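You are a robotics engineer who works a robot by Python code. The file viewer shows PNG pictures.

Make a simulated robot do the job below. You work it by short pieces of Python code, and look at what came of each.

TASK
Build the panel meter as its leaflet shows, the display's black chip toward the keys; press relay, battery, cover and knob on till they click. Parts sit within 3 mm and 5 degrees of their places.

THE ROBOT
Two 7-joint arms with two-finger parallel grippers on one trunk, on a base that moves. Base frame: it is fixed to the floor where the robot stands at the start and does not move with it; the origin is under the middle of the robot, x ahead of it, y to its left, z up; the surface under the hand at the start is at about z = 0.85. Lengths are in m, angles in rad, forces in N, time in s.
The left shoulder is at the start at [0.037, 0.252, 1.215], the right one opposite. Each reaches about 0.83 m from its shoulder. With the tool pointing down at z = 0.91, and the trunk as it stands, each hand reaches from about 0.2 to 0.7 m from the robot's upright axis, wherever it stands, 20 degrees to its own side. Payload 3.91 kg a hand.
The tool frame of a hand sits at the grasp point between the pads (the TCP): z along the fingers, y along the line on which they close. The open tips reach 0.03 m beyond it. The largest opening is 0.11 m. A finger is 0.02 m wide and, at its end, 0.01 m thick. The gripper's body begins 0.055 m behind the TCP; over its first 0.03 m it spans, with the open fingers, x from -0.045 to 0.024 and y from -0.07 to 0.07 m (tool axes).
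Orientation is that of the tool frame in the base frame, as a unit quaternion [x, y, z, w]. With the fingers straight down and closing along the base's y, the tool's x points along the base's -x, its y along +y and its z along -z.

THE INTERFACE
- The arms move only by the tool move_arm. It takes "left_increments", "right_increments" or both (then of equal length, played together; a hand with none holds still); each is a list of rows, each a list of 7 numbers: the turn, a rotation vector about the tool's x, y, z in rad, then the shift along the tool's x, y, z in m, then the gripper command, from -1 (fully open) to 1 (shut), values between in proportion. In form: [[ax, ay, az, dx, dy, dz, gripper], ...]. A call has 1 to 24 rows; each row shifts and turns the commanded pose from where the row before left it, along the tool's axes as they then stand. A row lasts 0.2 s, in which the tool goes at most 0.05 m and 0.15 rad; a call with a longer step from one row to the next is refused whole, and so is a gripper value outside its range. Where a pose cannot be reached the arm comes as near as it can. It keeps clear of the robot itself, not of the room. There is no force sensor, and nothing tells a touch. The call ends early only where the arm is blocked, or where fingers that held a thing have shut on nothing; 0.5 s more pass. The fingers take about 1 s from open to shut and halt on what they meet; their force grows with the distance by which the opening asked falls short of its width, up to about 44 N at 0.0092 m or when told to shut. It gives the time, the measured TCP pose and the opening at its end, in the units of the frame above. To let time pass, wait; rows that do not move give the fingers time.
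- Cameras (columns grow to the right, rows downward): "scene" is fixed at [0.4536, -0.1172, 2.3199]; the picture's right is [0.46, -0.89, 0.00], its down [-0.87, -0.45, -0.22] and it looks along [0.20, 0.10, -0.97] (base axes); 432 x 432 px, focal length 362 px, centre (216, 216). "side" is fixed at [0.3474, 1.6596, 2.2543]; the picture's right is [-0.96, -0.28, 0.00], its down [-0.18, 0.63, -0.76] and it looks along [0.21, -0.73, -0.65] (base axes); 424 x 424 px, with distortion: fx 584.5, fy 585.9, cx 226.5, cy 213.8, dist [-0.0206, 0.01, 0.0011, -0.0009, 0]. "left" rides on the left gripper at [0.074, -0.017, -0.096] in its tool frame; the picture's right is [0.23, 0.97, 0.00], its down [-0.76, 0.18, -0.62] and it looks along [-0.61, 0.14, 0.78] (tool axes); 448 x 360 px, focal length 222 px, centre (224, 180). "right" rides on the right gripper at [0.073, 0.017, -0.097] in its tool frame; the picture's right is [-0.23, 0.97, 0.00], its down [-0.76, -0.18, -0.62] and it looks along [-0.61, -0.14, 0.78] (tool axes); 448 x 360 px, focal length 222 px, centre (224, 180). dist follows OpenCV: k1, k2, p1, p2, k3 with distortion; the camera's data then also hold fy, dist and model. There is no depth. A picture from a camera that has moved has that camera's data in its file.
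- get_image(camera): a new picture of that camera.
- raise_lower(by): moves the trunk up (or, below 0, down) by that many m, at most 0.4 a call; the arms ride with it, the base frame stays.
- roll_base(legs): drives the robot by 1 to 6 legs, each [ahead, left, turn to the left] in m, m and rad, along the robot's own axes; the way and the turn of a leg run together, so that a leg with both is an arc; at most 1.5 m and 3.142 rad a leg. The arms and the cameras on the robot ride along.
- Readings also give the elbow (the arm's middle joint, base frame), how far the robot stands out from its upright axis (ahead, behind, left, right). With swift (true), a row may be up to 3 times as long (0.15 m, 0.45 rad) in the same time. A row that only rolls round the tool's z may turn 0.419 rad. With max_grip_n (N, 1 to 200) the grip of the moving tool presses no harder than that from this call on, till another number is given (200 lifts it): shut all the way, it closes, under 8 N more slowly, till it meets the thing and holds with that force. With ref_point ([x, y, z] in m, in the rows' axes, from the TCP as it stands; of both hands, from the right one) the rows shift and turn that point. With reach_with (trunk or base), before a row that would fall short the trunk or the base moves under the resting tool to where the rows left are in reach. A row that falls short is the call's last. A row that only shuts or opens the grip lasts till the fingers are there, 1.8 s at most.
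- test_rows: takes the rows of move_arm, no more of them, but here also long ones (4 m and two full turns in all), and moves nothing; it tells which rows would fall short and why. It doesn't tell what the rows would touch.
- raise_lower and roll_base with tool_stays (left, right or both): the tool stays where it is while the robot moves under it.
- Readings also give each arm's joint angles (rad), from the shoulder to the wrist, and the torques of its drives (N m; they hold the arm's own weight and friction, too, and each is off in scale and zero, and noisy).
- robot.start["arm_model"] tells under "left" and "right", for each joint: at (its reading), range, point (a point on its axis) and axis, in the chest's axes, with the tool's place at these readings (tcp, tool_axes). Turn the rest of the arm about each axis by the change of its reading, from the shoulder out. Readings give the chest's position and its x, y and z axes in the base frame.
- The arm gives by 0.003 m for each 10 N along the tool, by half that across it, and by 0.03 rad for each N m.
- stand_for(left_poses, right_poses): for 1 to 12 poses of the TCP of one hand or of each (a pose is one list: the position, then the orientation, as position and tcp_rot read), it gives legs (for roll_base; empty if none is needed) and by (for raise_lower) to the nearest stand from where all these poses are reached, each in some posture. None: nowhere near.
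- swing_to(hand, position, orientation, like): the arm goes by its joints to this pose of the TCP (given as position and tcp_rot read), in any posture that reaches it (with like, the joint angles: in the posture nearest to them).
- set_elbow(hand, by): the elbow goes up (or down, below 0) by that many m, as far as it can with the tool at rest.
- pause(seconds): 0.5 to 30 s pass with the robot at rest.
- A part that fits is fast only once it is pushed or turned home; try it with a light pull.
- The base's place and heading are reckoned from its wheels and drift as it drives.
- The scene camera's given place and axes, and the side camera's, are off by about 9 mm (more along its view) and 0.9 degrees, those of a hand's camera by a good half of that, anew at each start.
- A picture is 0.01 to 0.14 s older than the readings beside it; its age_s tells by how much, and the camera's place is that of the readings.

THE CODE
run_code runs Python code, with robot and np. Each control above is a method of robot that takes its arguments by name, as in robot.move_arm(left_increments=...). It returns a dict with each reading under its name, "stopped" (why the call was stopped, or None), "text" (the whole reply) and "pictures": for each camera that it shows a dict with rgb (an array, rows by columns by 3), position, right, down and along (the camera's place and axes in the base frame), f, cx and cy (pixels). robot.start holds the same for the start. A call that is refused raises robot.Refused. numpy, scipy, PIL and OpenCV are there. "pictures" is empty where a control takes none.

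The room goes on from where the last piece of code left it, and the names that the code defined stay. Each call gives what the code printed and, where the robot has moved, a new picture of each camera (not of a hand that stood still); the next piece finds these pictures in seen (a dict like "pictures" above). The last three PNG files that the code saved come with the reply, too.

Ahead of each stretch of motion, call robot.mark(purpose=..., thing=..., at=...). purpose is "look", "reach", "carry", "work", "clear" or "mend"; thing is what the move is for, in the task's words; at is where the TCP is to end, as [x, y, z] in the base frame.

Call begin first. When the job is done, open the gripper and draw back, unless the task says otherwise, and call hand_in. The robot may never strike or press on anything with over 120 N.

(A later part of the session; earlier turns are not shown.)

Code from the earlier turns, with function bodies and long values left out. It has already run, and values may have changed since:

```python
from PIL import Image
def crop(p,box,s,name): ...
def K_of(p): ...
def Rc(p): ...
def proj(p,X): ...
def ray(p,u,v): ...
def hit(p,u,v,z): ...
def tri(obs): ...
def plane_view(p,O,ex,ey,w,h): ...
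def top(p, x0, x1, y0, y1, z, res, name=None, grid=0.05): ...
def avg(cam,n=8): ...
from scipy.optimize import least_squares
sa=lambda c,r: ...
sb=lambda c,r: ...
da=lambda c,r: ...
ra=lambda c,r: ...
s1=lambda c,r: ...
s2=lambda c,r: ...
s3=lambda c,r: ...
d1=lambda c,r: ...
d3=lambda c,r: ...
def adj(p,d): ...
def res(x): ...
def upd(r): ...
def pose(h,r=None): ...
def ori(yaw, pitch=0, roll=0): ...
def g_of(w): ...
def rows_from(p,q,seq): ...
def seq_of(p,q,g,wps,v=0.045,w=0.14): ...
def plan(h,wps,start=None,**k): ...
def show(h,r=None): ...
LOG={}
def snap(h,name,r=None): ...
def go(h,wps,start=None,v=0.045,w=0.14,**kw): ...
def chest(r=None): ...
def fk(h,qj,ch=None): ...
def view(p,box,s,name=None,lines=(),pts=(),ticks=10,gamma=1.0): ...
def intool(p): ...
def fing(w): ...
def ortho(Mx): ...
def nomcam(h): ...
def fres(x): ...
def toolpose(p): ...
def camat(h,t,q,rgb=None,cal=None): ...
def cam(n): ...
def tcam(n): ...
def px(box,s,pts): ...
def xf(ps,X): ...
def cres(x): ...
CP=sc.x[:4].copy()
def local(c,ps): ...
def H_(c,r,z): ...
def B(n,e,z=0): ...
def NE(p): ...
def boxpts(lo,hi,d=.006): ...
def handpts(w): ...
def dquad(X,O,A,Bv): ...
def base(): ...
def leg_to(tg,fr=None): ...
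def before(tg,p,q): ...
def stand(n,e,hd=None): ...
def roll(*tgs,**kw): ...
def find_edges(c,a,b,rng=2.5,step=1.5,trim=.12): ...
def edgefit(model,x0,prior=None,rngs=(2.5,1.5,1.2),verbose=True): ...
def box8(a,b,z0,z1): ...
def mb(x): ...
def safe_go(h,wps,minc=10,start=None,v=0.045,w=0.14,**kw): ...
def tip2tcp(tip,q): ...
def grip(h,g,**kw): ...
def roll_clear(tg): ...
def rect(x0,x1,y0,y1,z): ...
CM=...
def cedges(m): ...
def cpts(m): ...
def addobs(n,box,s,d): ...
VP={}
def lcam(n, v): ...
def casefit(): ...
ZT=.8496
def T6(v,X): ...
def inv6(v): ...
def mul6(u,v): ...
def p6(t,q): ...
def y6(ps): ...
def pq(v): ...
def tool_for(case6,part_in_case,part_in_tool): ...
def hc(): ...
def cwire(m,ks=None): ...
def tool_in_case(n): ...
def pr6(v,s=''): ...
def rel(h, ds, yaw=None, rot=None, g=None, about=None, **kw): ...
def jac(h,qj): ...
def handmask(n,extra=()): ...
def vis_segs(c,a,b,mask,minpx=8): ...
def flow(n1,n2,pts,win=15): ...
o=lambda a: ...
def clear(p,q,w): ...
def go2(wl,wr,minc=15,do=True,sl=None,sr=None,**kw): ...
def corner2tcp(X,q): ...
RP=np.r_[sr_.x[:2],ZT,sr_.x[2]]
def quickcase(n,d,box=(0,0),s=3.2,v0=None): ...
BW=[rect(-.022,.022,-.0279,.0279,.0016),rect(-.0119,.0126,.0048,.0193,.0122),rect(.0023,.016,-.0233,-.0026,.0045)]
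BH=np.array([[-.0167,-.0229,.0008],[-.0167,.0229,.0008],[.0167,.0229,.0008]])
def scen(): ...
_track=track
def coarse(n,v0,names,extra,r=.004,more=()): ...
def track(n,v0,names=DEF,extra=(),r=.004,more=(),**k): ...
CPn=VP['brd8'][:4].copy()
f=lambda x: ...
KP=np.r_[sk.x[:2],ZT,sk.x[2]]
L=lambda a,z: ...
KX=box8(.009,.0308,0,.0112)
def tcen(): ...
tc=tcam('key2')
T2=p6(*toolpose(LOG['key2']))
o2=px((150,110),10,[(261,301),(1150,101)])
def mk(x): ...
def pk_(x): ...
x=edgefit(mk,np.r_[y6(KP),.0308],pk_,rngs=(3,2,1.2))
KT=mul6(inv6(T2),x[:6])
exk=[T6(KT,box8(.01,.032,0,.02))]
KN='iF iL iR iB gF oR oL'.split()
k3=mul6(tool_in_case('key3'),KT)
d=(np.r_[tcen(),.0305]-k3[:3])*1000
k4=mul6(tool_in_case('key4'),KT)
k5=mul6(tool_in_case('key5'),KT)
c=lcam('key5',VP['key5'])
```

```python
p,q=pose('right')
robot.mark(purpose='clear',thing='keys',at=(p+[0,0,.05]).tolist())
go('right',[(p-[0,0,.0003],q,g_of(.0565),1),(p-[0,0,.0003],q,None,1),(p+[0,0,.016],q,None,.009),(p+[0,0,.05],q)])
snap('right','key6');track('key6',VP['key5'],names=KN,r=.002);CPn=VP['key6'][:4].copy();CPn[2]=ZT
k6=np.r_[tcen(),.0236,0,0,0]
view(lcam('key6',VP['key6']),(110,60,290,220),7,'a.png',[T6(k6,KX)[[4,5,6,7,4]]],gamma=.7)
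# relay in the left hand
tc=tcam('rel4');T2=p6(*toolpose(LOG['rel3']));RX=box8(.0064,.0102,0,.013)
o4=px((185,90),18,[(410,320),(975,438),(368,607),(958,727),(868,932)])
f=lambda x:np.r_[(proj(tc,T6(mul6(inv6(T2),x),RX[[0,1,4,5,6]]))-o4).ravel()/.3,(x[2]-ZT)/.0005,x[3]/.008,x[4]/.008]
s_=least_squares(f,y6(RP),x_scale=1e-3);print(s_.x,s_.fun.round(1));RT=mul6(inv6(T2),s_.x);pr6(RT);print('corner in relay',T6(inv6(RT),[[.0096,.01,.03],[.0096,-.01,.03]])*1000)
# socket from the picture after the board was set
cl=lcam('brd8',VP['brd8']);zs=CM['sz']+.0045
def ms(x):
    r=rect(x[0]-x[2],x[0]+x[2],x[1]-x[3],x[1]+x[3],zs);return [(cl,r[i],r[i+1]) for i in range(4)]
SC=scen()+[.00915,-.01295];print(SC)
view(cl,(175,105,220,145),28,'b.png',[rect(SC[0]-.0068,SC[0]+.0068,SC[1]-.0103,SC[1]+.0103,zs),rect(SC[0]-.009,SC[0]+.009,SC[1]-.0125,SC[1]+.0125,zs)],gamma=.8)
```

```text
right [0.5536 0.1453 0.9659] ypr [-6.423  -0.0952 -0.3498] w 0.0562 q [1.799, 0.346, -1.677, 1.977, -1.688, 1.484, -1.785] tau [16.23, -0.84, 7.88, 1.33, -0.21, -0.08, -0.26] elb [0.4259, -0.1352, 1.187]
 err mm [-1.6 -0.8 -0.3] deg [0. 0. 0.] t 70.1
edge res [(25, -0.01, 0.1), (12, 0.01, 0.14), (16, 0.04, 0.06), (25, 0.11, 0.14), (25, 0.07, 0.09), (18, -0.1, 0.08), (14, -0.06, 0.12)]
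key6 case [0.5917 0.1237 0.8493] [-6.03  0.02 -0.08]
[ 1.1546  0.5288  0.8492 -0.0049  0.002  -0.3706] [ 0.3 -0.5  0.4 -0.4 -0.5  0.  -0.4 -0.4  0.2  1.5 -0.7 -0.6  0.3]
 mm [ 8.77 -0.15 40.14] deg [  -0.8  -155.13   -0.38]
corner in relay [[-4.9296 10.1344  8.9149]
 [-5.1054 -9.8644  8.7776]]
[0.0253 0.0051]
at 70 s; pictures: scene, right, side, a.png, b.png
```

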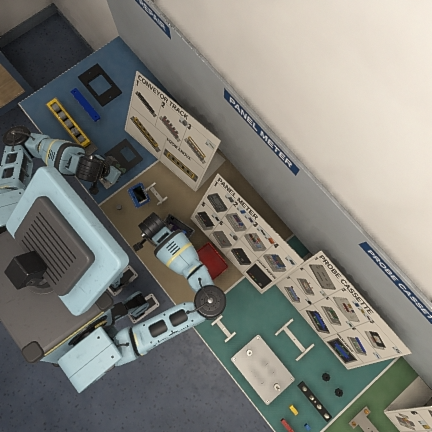

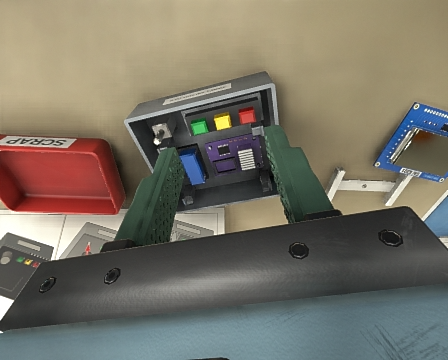

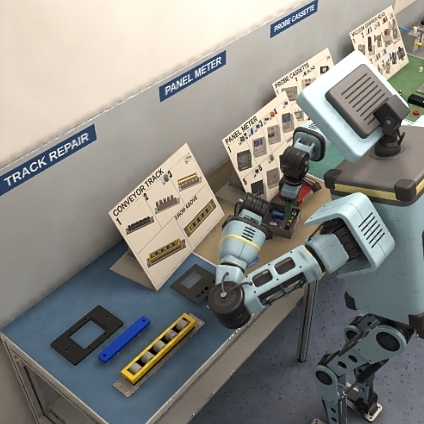

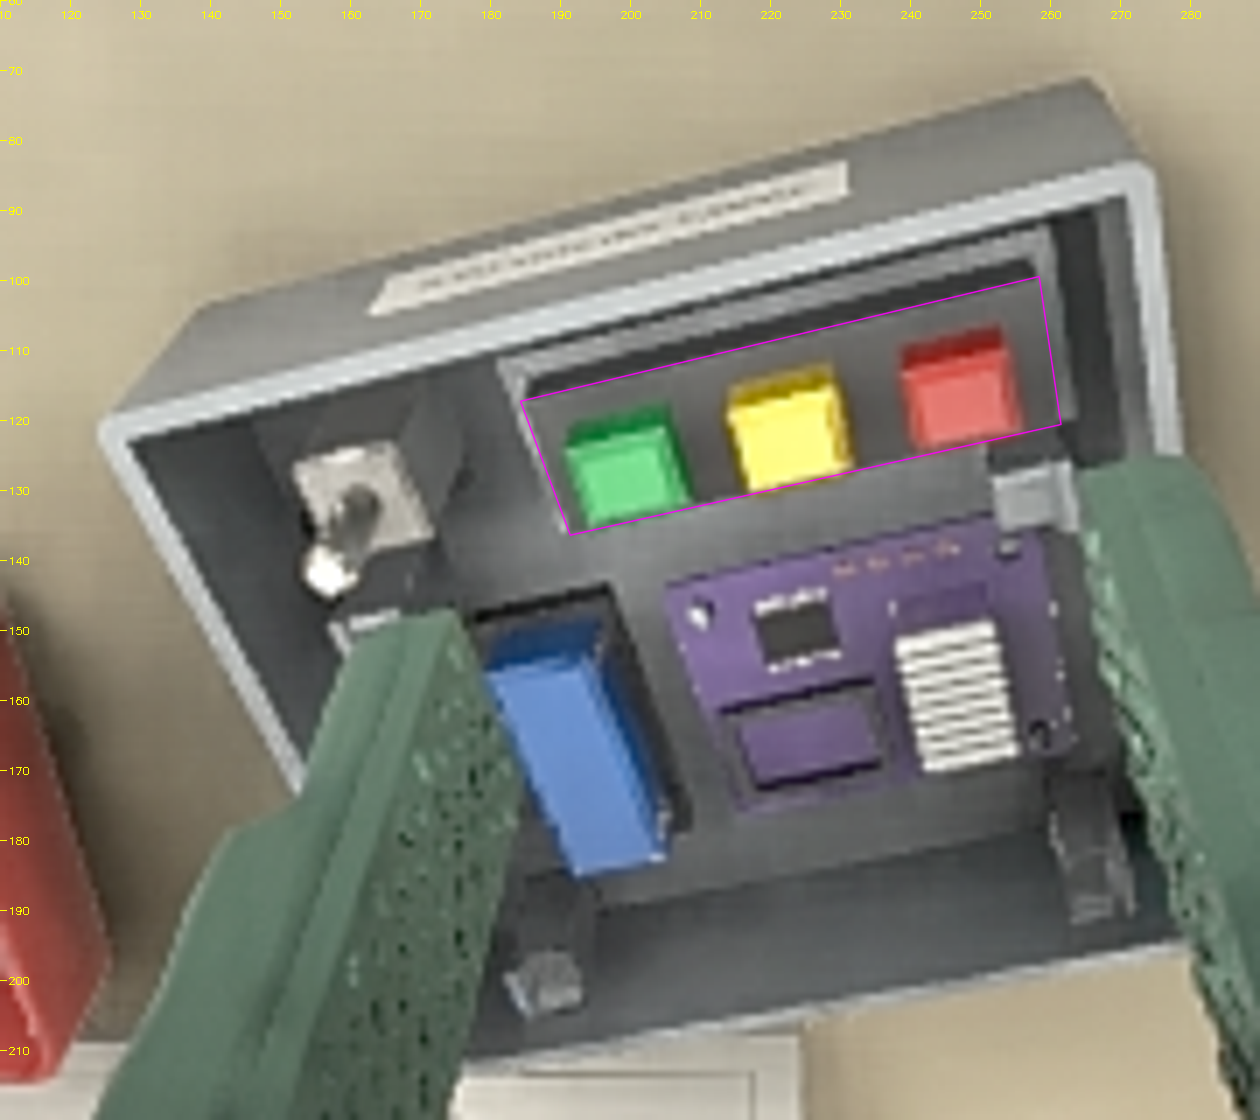

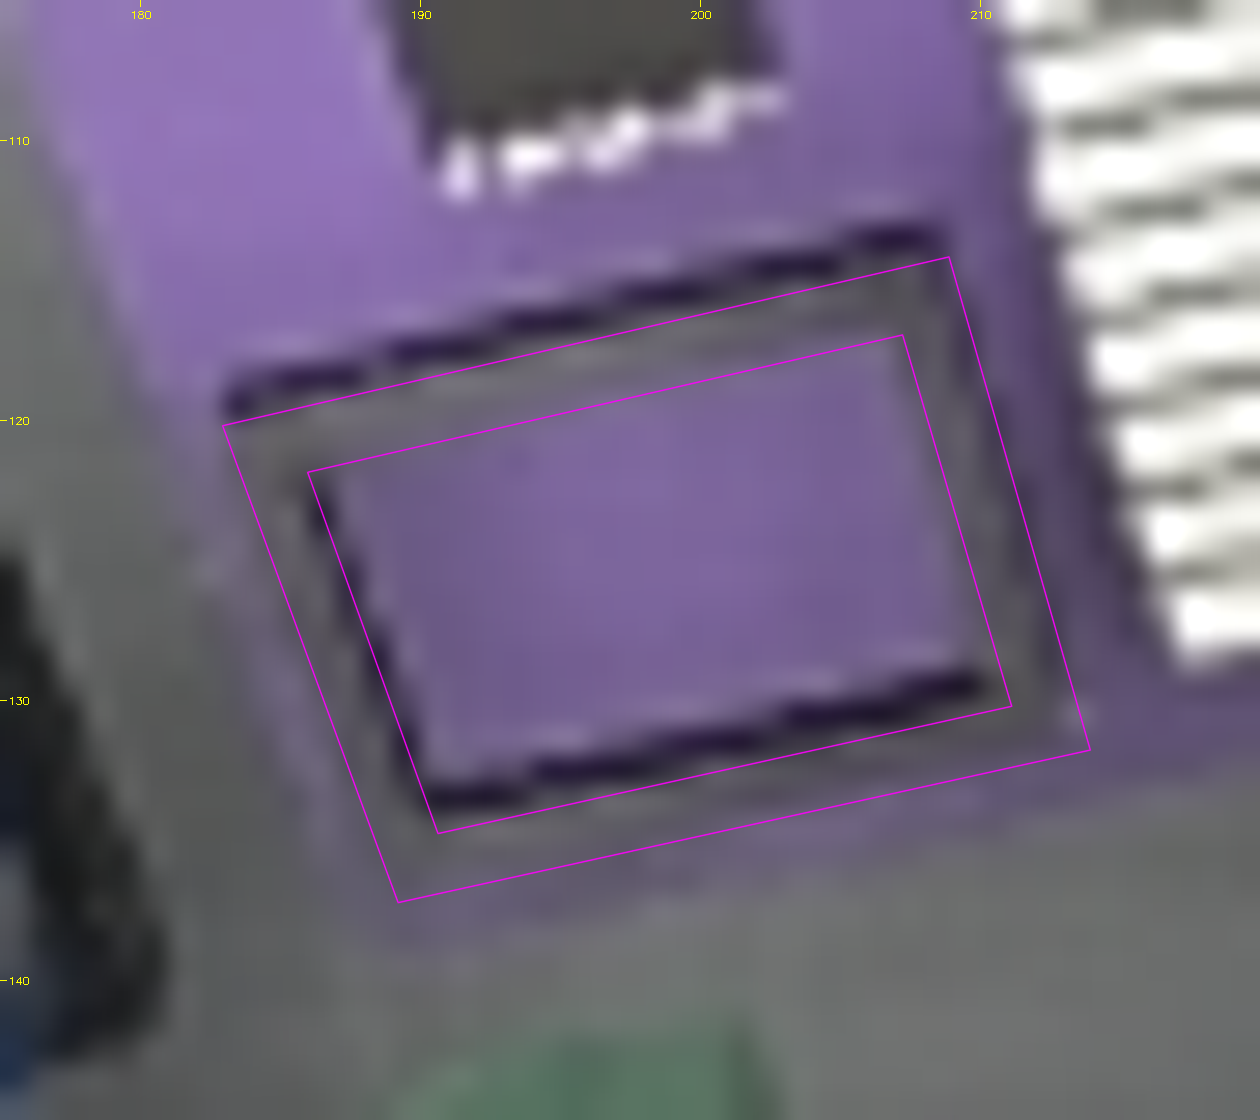

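```python
SC=np.array([.0249,.0048]);OFF=np.r_[CPn[:2]-CP[:2],0]
p,q=tool_for(y6(CPn),np.r_[SC,.028,0,0,0],RT);print(p)
robot.mark(purpose='carry',thing='relay',at=p.tolist())
go2([(p+[0,.03,.06],q,1),(p+[0,0,.02],q,1,.03),(p,q,1,.01)],[(B(.47,.10,.99),ori(10),g_of(.06))],minc=30,sl=toolpose(LOG['rel5']))
snap('left','rel6');exr=[T6(RT,box8(.007,.011,0,.014))]
RN='iL iR iB oL oR'.split()
def bedges():
    r=T6(np.r_[scen()+[-.0003,-.0002],CM['sz'],0,0,0],rect(-.022,.022,-.0279,.0279,.0016));return [(r[0]-[0,0,.0016],r[1]-[0,0,.0016])]
track('rel6',CPn,names=RN,extra=exr,r=.005,more=bedges(),img='a.png');r6=mul6(tool_in_case('rel6'),RT);pr6(r6)
def sock(z=None): return [rect(SC[0]-.0068,SC[0]+.0068,SC[1]-.0103,SC[1]+.0103,zs),rect(SC[0]-.009,SC[0]+.009,SC[1]-.0125,SC[1]+.0125,zs)]
view(lcam('rel6',VP['rel6']),(180,55,290,150),12,'b.png',sock(),gamma=.7)
```

```text
[0.6081 0.1267 0.9177]
left 11 rows, clearance 74
right 6 rows, clearance 149
every row is in reach
stopped None t 72.7
left [0.6093 0.1286 0.9176] ypr [-6.6055 24.7361  0.3923] w 0.0192 q [1.59, 0.108, -1.67, 1.775, 0.874, -1.677, 1.962] tau [15.15, -1.29, 8.69, 1.63, -0.51, 0.13, 0.15] elb [0.6561, 0.417, 1.12]
 err [ 1.2344  1.8597 -0.101 ]
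right [ 0.4732 -0.0885  0.9886] ypr [10.2129  0.2487  0.2079] w 0.0602 q [1.892, 1.098, -1.714, 2.18, -1.634, 1.459, -2.635] tau [13.12, -0.17, 7.92, 1.2, -0.13, 0.09, -0.16] elb [0.2169, -0.2609, 1.2142]
 err [ 0.9805  0.4313 -1.4   ]
edge res [(25, -0.23, 0.26), (25, -0.03, 0.11), (7, 0.51, 0.09), (10, 0.17, 0.11), (25, -0.03, 0.35), (25, -0.13, 0.12), (23, 0.22, 0.48)]
rel6 case [0.5953 0.122  0.8494] [-6.34 -0.39 -0.5 ]
 mm [22.33  6.64 28.65] deg [-0.38 -0.42  0.14]
at 73 s; pictures: scene, right, left, side, a.png, b.png
```

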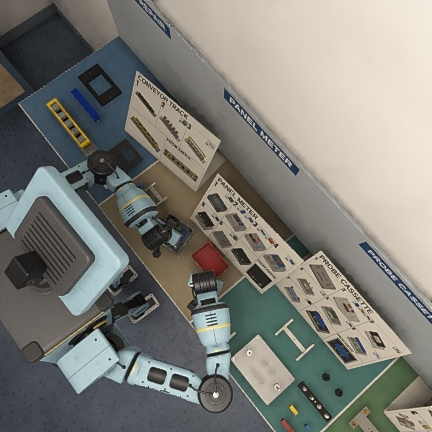

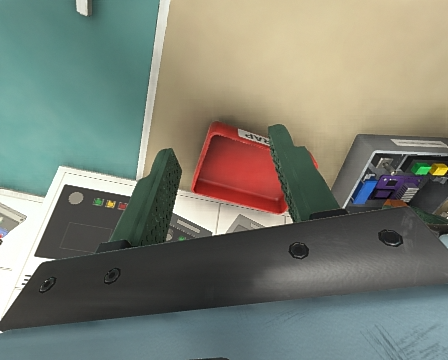

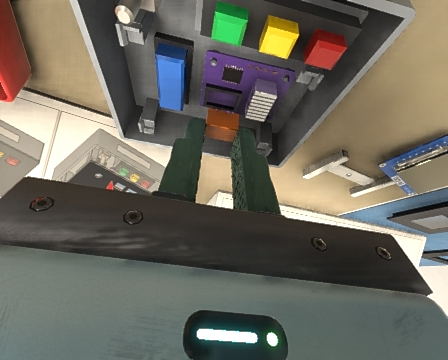

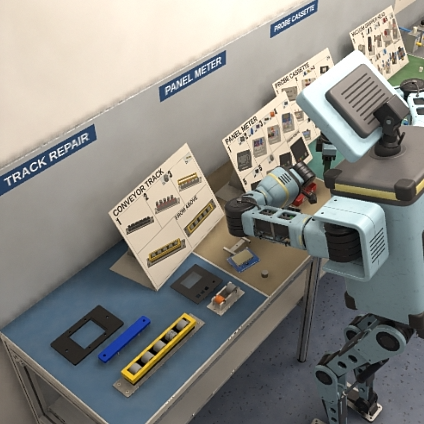

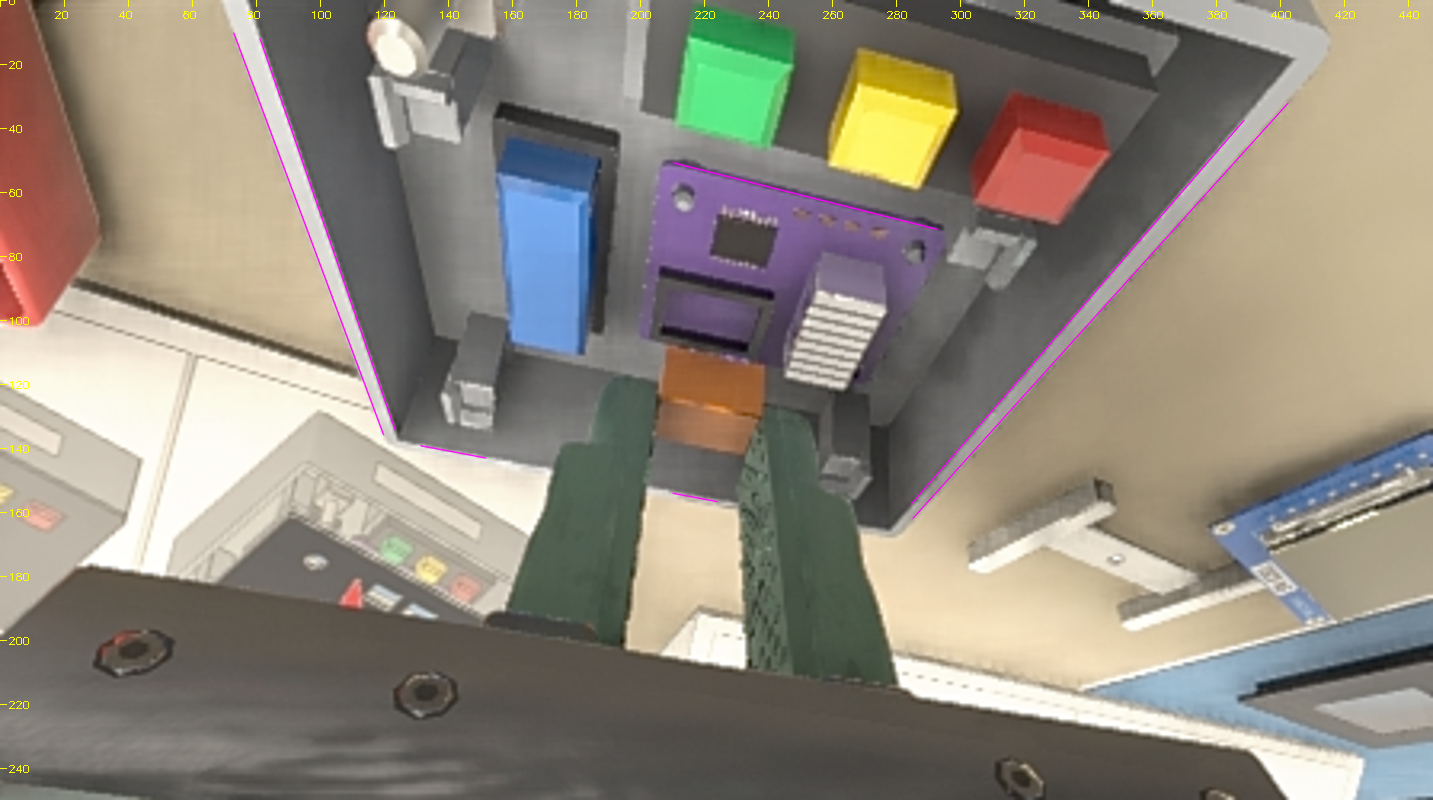

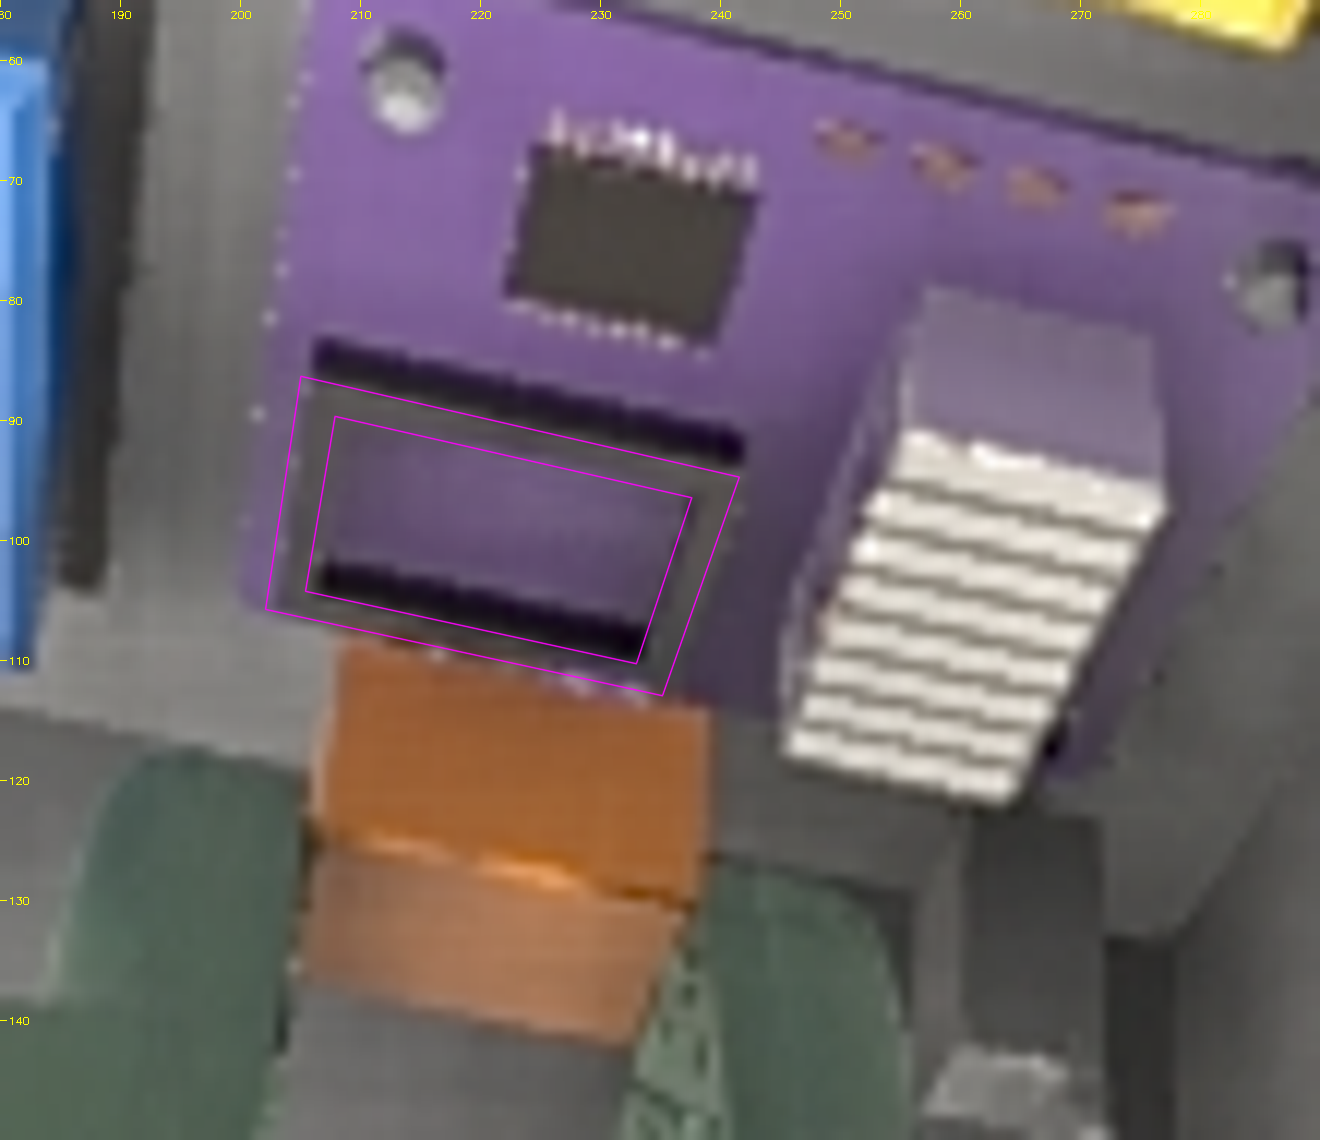

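```python
SC=np.array([.0249,.00505]);d=(np.r_[SC,.0135]-r6[:3])*1000
rel('left',[(d[0],d[1],d[2]*.35),(0,0,d[2]*.4),(0,0,d[2]*.25)])
snap('left','rel7')
def sedges():
    a=rect(SC[0]-.009,SC[0]+.009,SC[1]-.0125,SC[1]+.0125,CM['sz']+.0016);return [(a[0],a[1])]
track('rel7',VP['rel6'],names=RN,extra=exr,r=.002,more=bedges());r7=mul6(tool_in_case('rel7'),RT);pr6(r7)
c=lcam('rel7',VP['rel7']);X=T6(r7,RX)
Image.fromarray(np.vstack([view(c,(190,90,275,125),16,None,L_,gamma=.7) for L_ in([],sock()+[X[[0,1]],X[[0,1]]*[1,1,0]+[0,0,zs]])])).save('b.png')
```

```text
left [0.6101 0.1256 0.9036] ypr [-6.8535 24.739   0.3296] w 0.0192 q [1.567, 0.103, -1.686, 1.742, 0.85, -1.649, 1.951] tau [15.32, -1.29, 8.9, 1.66, -0.63, 0.05, 0.15] elb [0.6553, 0.4154, 1.1131]
 stopped None moved mm [  1.1107  -2.8994 -14.    ] asked [  2.574   -1.5928 -15.1529]
edge res [(25, -0.23, 0.26), (25, -0.01, 0.12), (7, 0.58, 0.09), (8, 0.17, 0.13), (25, -0.04, 0.48), (24, -0.15, 0.16), (23, 0.23, 0.22)]
rel7 case [0.5954 0.1215 0.8494] [-6.41 -0.4  -0.49]
 mm [24.82  4.9  13.93] deg [-0.41 -0.37  0.09]
at 74 s; pictures: scene, left, side, b.png
```

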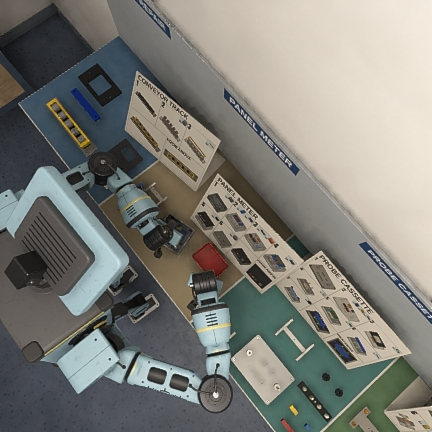

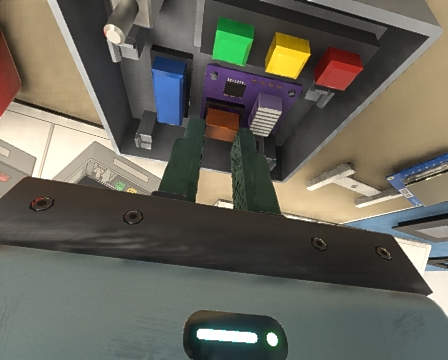

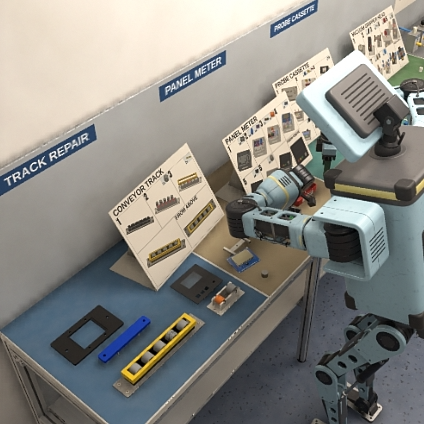

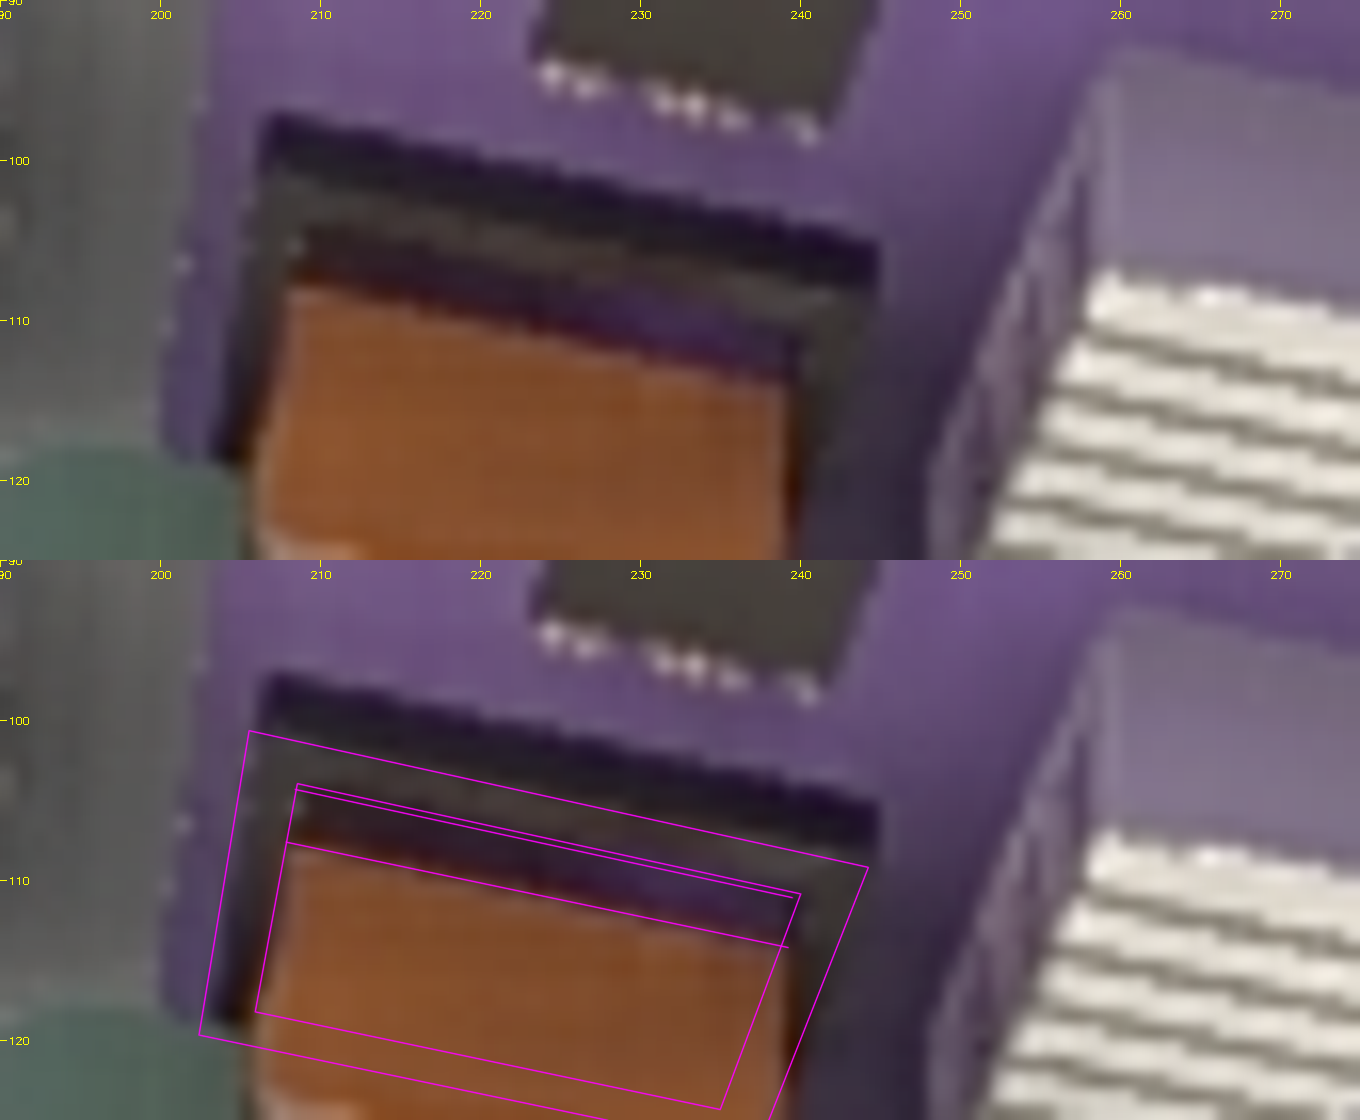

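```python
robot.mark(purpose='work',thing='relay',at=(pose('left')[0]-[0,0,.005]).tolist())
rel('left',[(0.05,.35,-1.3),(0,0,-1.8),(0,0,-1.8)])
snap('left','rel8')
track('rel8',VP['rel7'],names=RN,extra=exr,r=.002,more=bedges());r8=mul6(tool_in_case('rel8'),RT);pr6(r8)
c=lcam('rel8',VP['rel8']);X=T6(r8,RX)
view(c,(190,90,275,150),16,'b.png',gamma=.7)
```

```text
left [0.6101 0.126  0.9012] ypr [-6.7155 24.846   0.4233] w 0.0192 q [1.564, 0.099, -1.689, 1.737, 0.845, -1.649, 1.951] tau [12.96, -1.29, 6.86, 1.03, -0.07, 0.45, 0.19] elb [0.6535, 0.4143, 1.1111]
 stopped None moved mm [-0.042   0.3978 -2.4   ] asked [ 0.05  0.35 -4.9 ]
edge res [(25, -0.31, 0.34), (25, -0.01, 0.14), (7, 0.73, 0.14), (8, 0.18, 0.14), (23, 0.01, 0.42), (25, -0.17, 0.18), (25, 0.24, 0.21)]
rel8 case [0.5955 0.1214 0.8491] [-6.4  -0.55 -0.54]
 mm [24.09  5.01 12.52] deg [-0.44 -0.56  0.12]
at 74 s; pictures: scene, side, b.png
```

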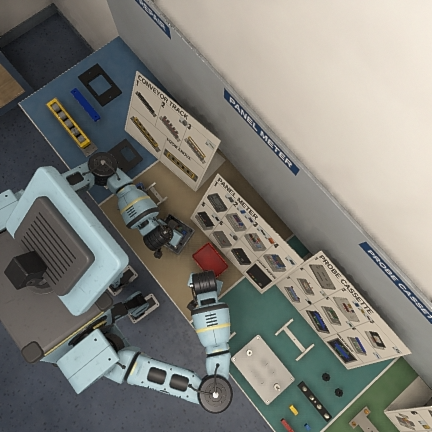

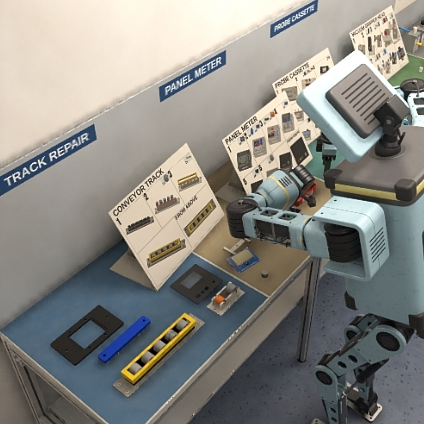

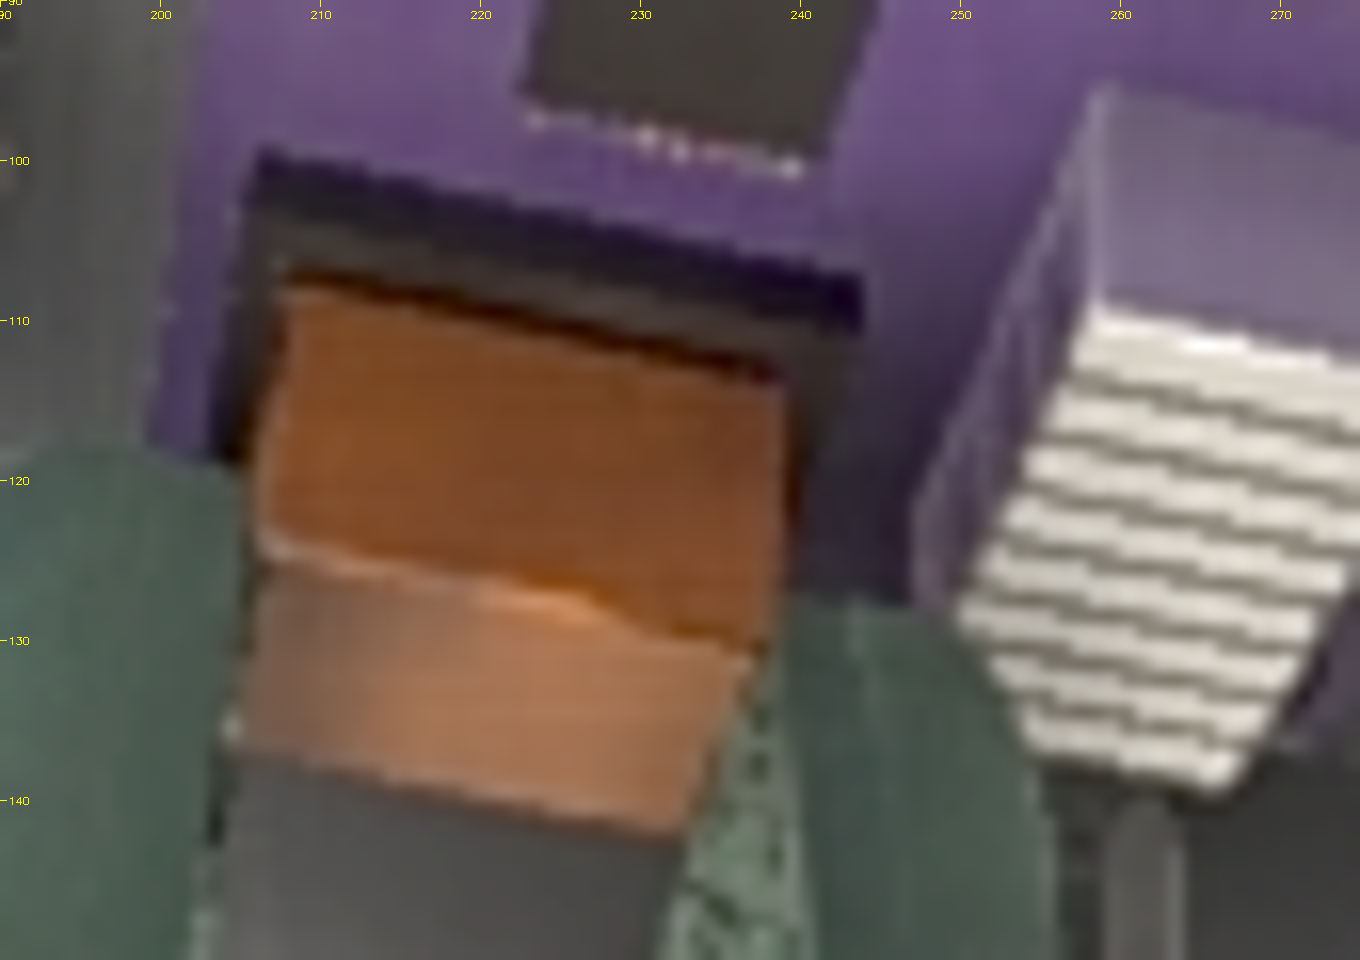

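```python
rel('left',[(0,0,3.0),(-.85,0,0),(0,0,-1.5),(0,0,-1.5)])
snap('left','rel9')
track('rel9',VP['rel7'],names=RN,extra=exr,r=.002,more=bedges());r9=mul6(tool_in_case('rel9'),RT);pr6(r9)
view(cam('rel9'),(190,90,275,150),16,'b.png',gamma=.7)
```

```text
left [0.611  0.1256 0.9014] ypr [-6.7155 24.846   0.4233] w 0.0192 q [1.562, 0.101, -1.688, 1.742, 0.843, -1.653, 1.951] tau [12.36, -1.18, 6.67, 0.97, -0.15, 0.45, 0.23] elb [0.6531, 0.4175, 1.1085]
 stopped None moved mm [ 0.937  -0.3033  0.2   ] asked [-0.85  0.    0.  ]
edge res [(25, 0.0, 0.17), (25, 0.06, 0.1), (7, -0.28, 0.17), (8, -0.03, 0.14), (25, 0.1, 0.23), (25, 0.01, 0.14), (21, -0.1, 0.29)]
rel9 case [0.5921 0.1225 0.8482] [-6.12  0.05  0.18]
 mm [26.64  5.05 11.81] deg [ 0.08  0.25 -0.11]
at 75 s; pictures: scene, side, b.png
```

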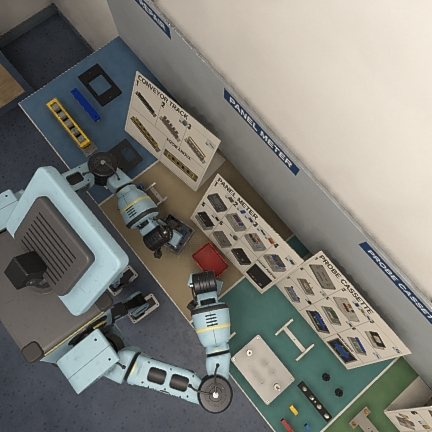

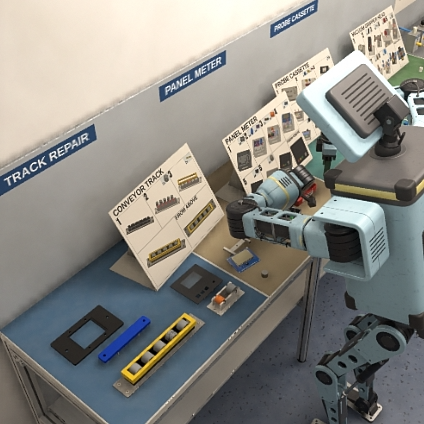

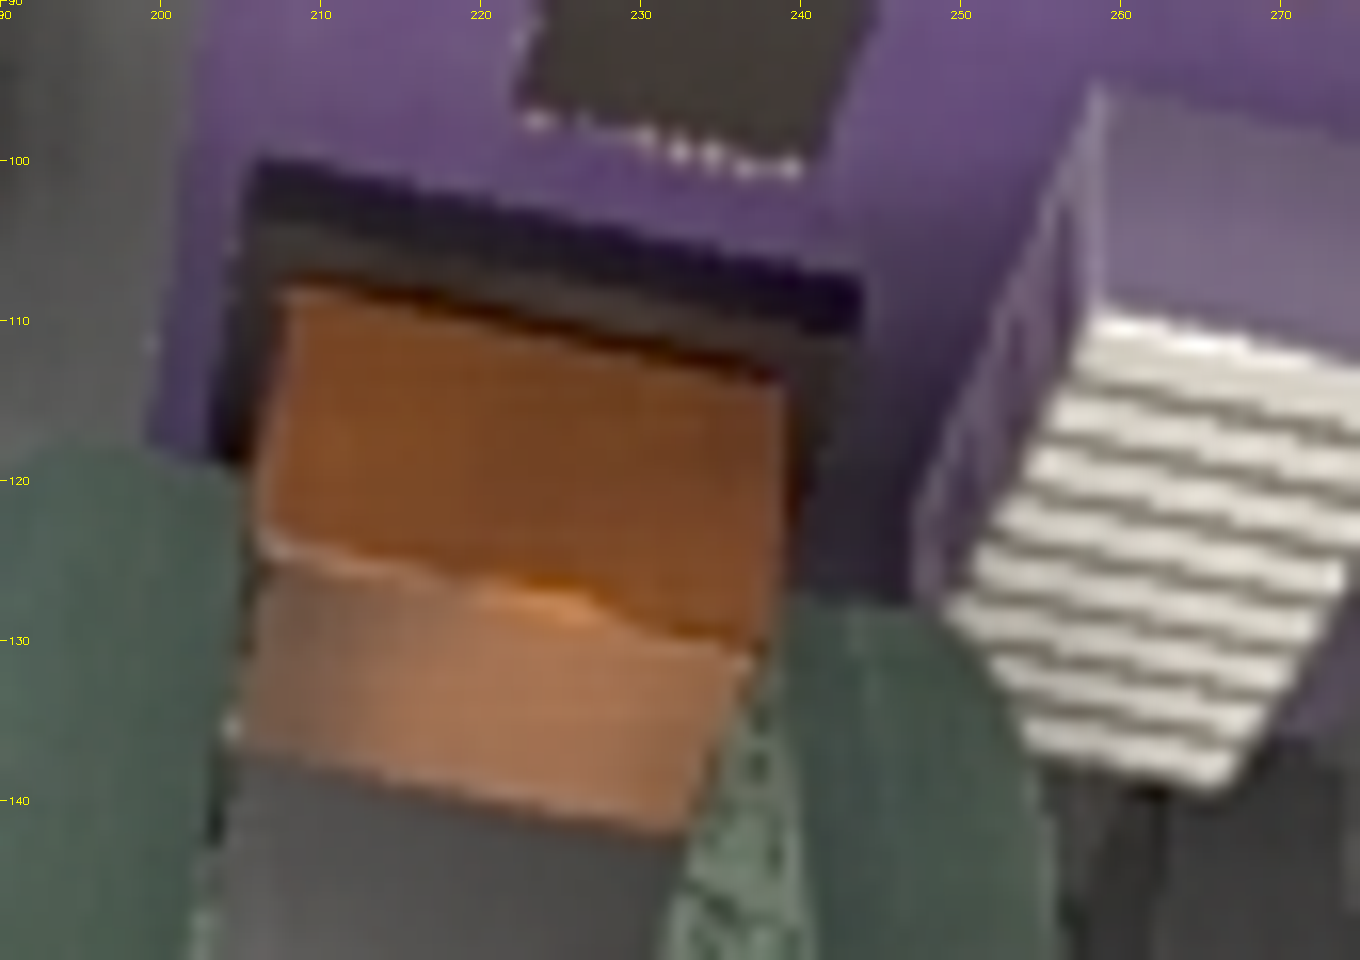

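```python
for n in('rel6','rel7','rel8'):
    _track(n,VP['rel9'],names=RN,extra=exr,more=bedges());pr6(mul6(tool_in_case(n),RT))
b6=np.r_[scen()+[-.0003,-.0002],CM['sz'],0,0,0]
view(lcam('rel9',VP['rel9']),(185,55,315,150),11,'a.png',sock()+[T6(b6,w) for w in BW[:2]],T6(b6,BH+[0,0,.0008]),gamma=.7)
view(lcam('rel6',VP['rel6']),(180,45,310,140),11,'b.png',sock()+[T6(b6,w) for w in BW[:2]],T6(b6,BH+[0,0,.0008]),gamma=.7)
Image.fromarray(np.vstack([view(cam(n),(198,94,248,122),14,gamma=.5) for n in('rel7','rel8','rel9')])).save('c.png')
print(flow('rel8','rel9',[(345,166),(312,184),(20,90),(95,142),(122,152),(283,180),(437,30),(205,65),(303,88)]))
```

```text
edge res [(25, -0.17, 0.12), (25, -0.0, 0.08), (7, 0.16, 0.09), (10, 0.13, 0.1), (25, 0.06, 0.17), (25, -0.07, 0.08), (21, 0.12, 0.13)]
rel6 case [0.5938 0.1228 0.8491] [-6.27 -0.13 -0.22]
 mm [23.38  6.45 28.42] deg [-0.16 -0.1   0.07]
edge res [(25, 0.06, 0.3), (25, 0.07, 0.12), (7, -0.64, 0.21), (10, -0.11, 0.14), (25, 0.17, 0.24), (24, 0.07, 0.12), (16, -0.28, 0.38)]
rel7 case [0.5902 0.1237 0.8486] [-6.17  0.35  0.38]
 mm [28.54  4.38 13.03] deg [ 0.24  0.58 -0.15]
edge res [(25, 0.01, 0.19), (25, 0.08, 0.11), (7, -0.3, 0.14), (8, -0.08, 0.14), (25, 0.12, 0.32), (24, 0.01, 0.13), (19, -0.15, 0.31)]
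rel8 case [0.5906 0.1233 0.8483] [-6.15  0.09  0.27]
 mm [27.66  4.51 11.68] deg [ 0.1   0.32 -0.13]
[[-1.07  0.58]
 [-0.46  0.19]
 [-0.01  0.77]
 [-0.82  0.24]
 [-0.58  0.39]
 [-1.02  0.45]
 [-3.03  1.79]
 [-1.14  0.65]
 [-1.68  0.5 ]]
at 75 s; pictures: a.png, b.png, c.png
```

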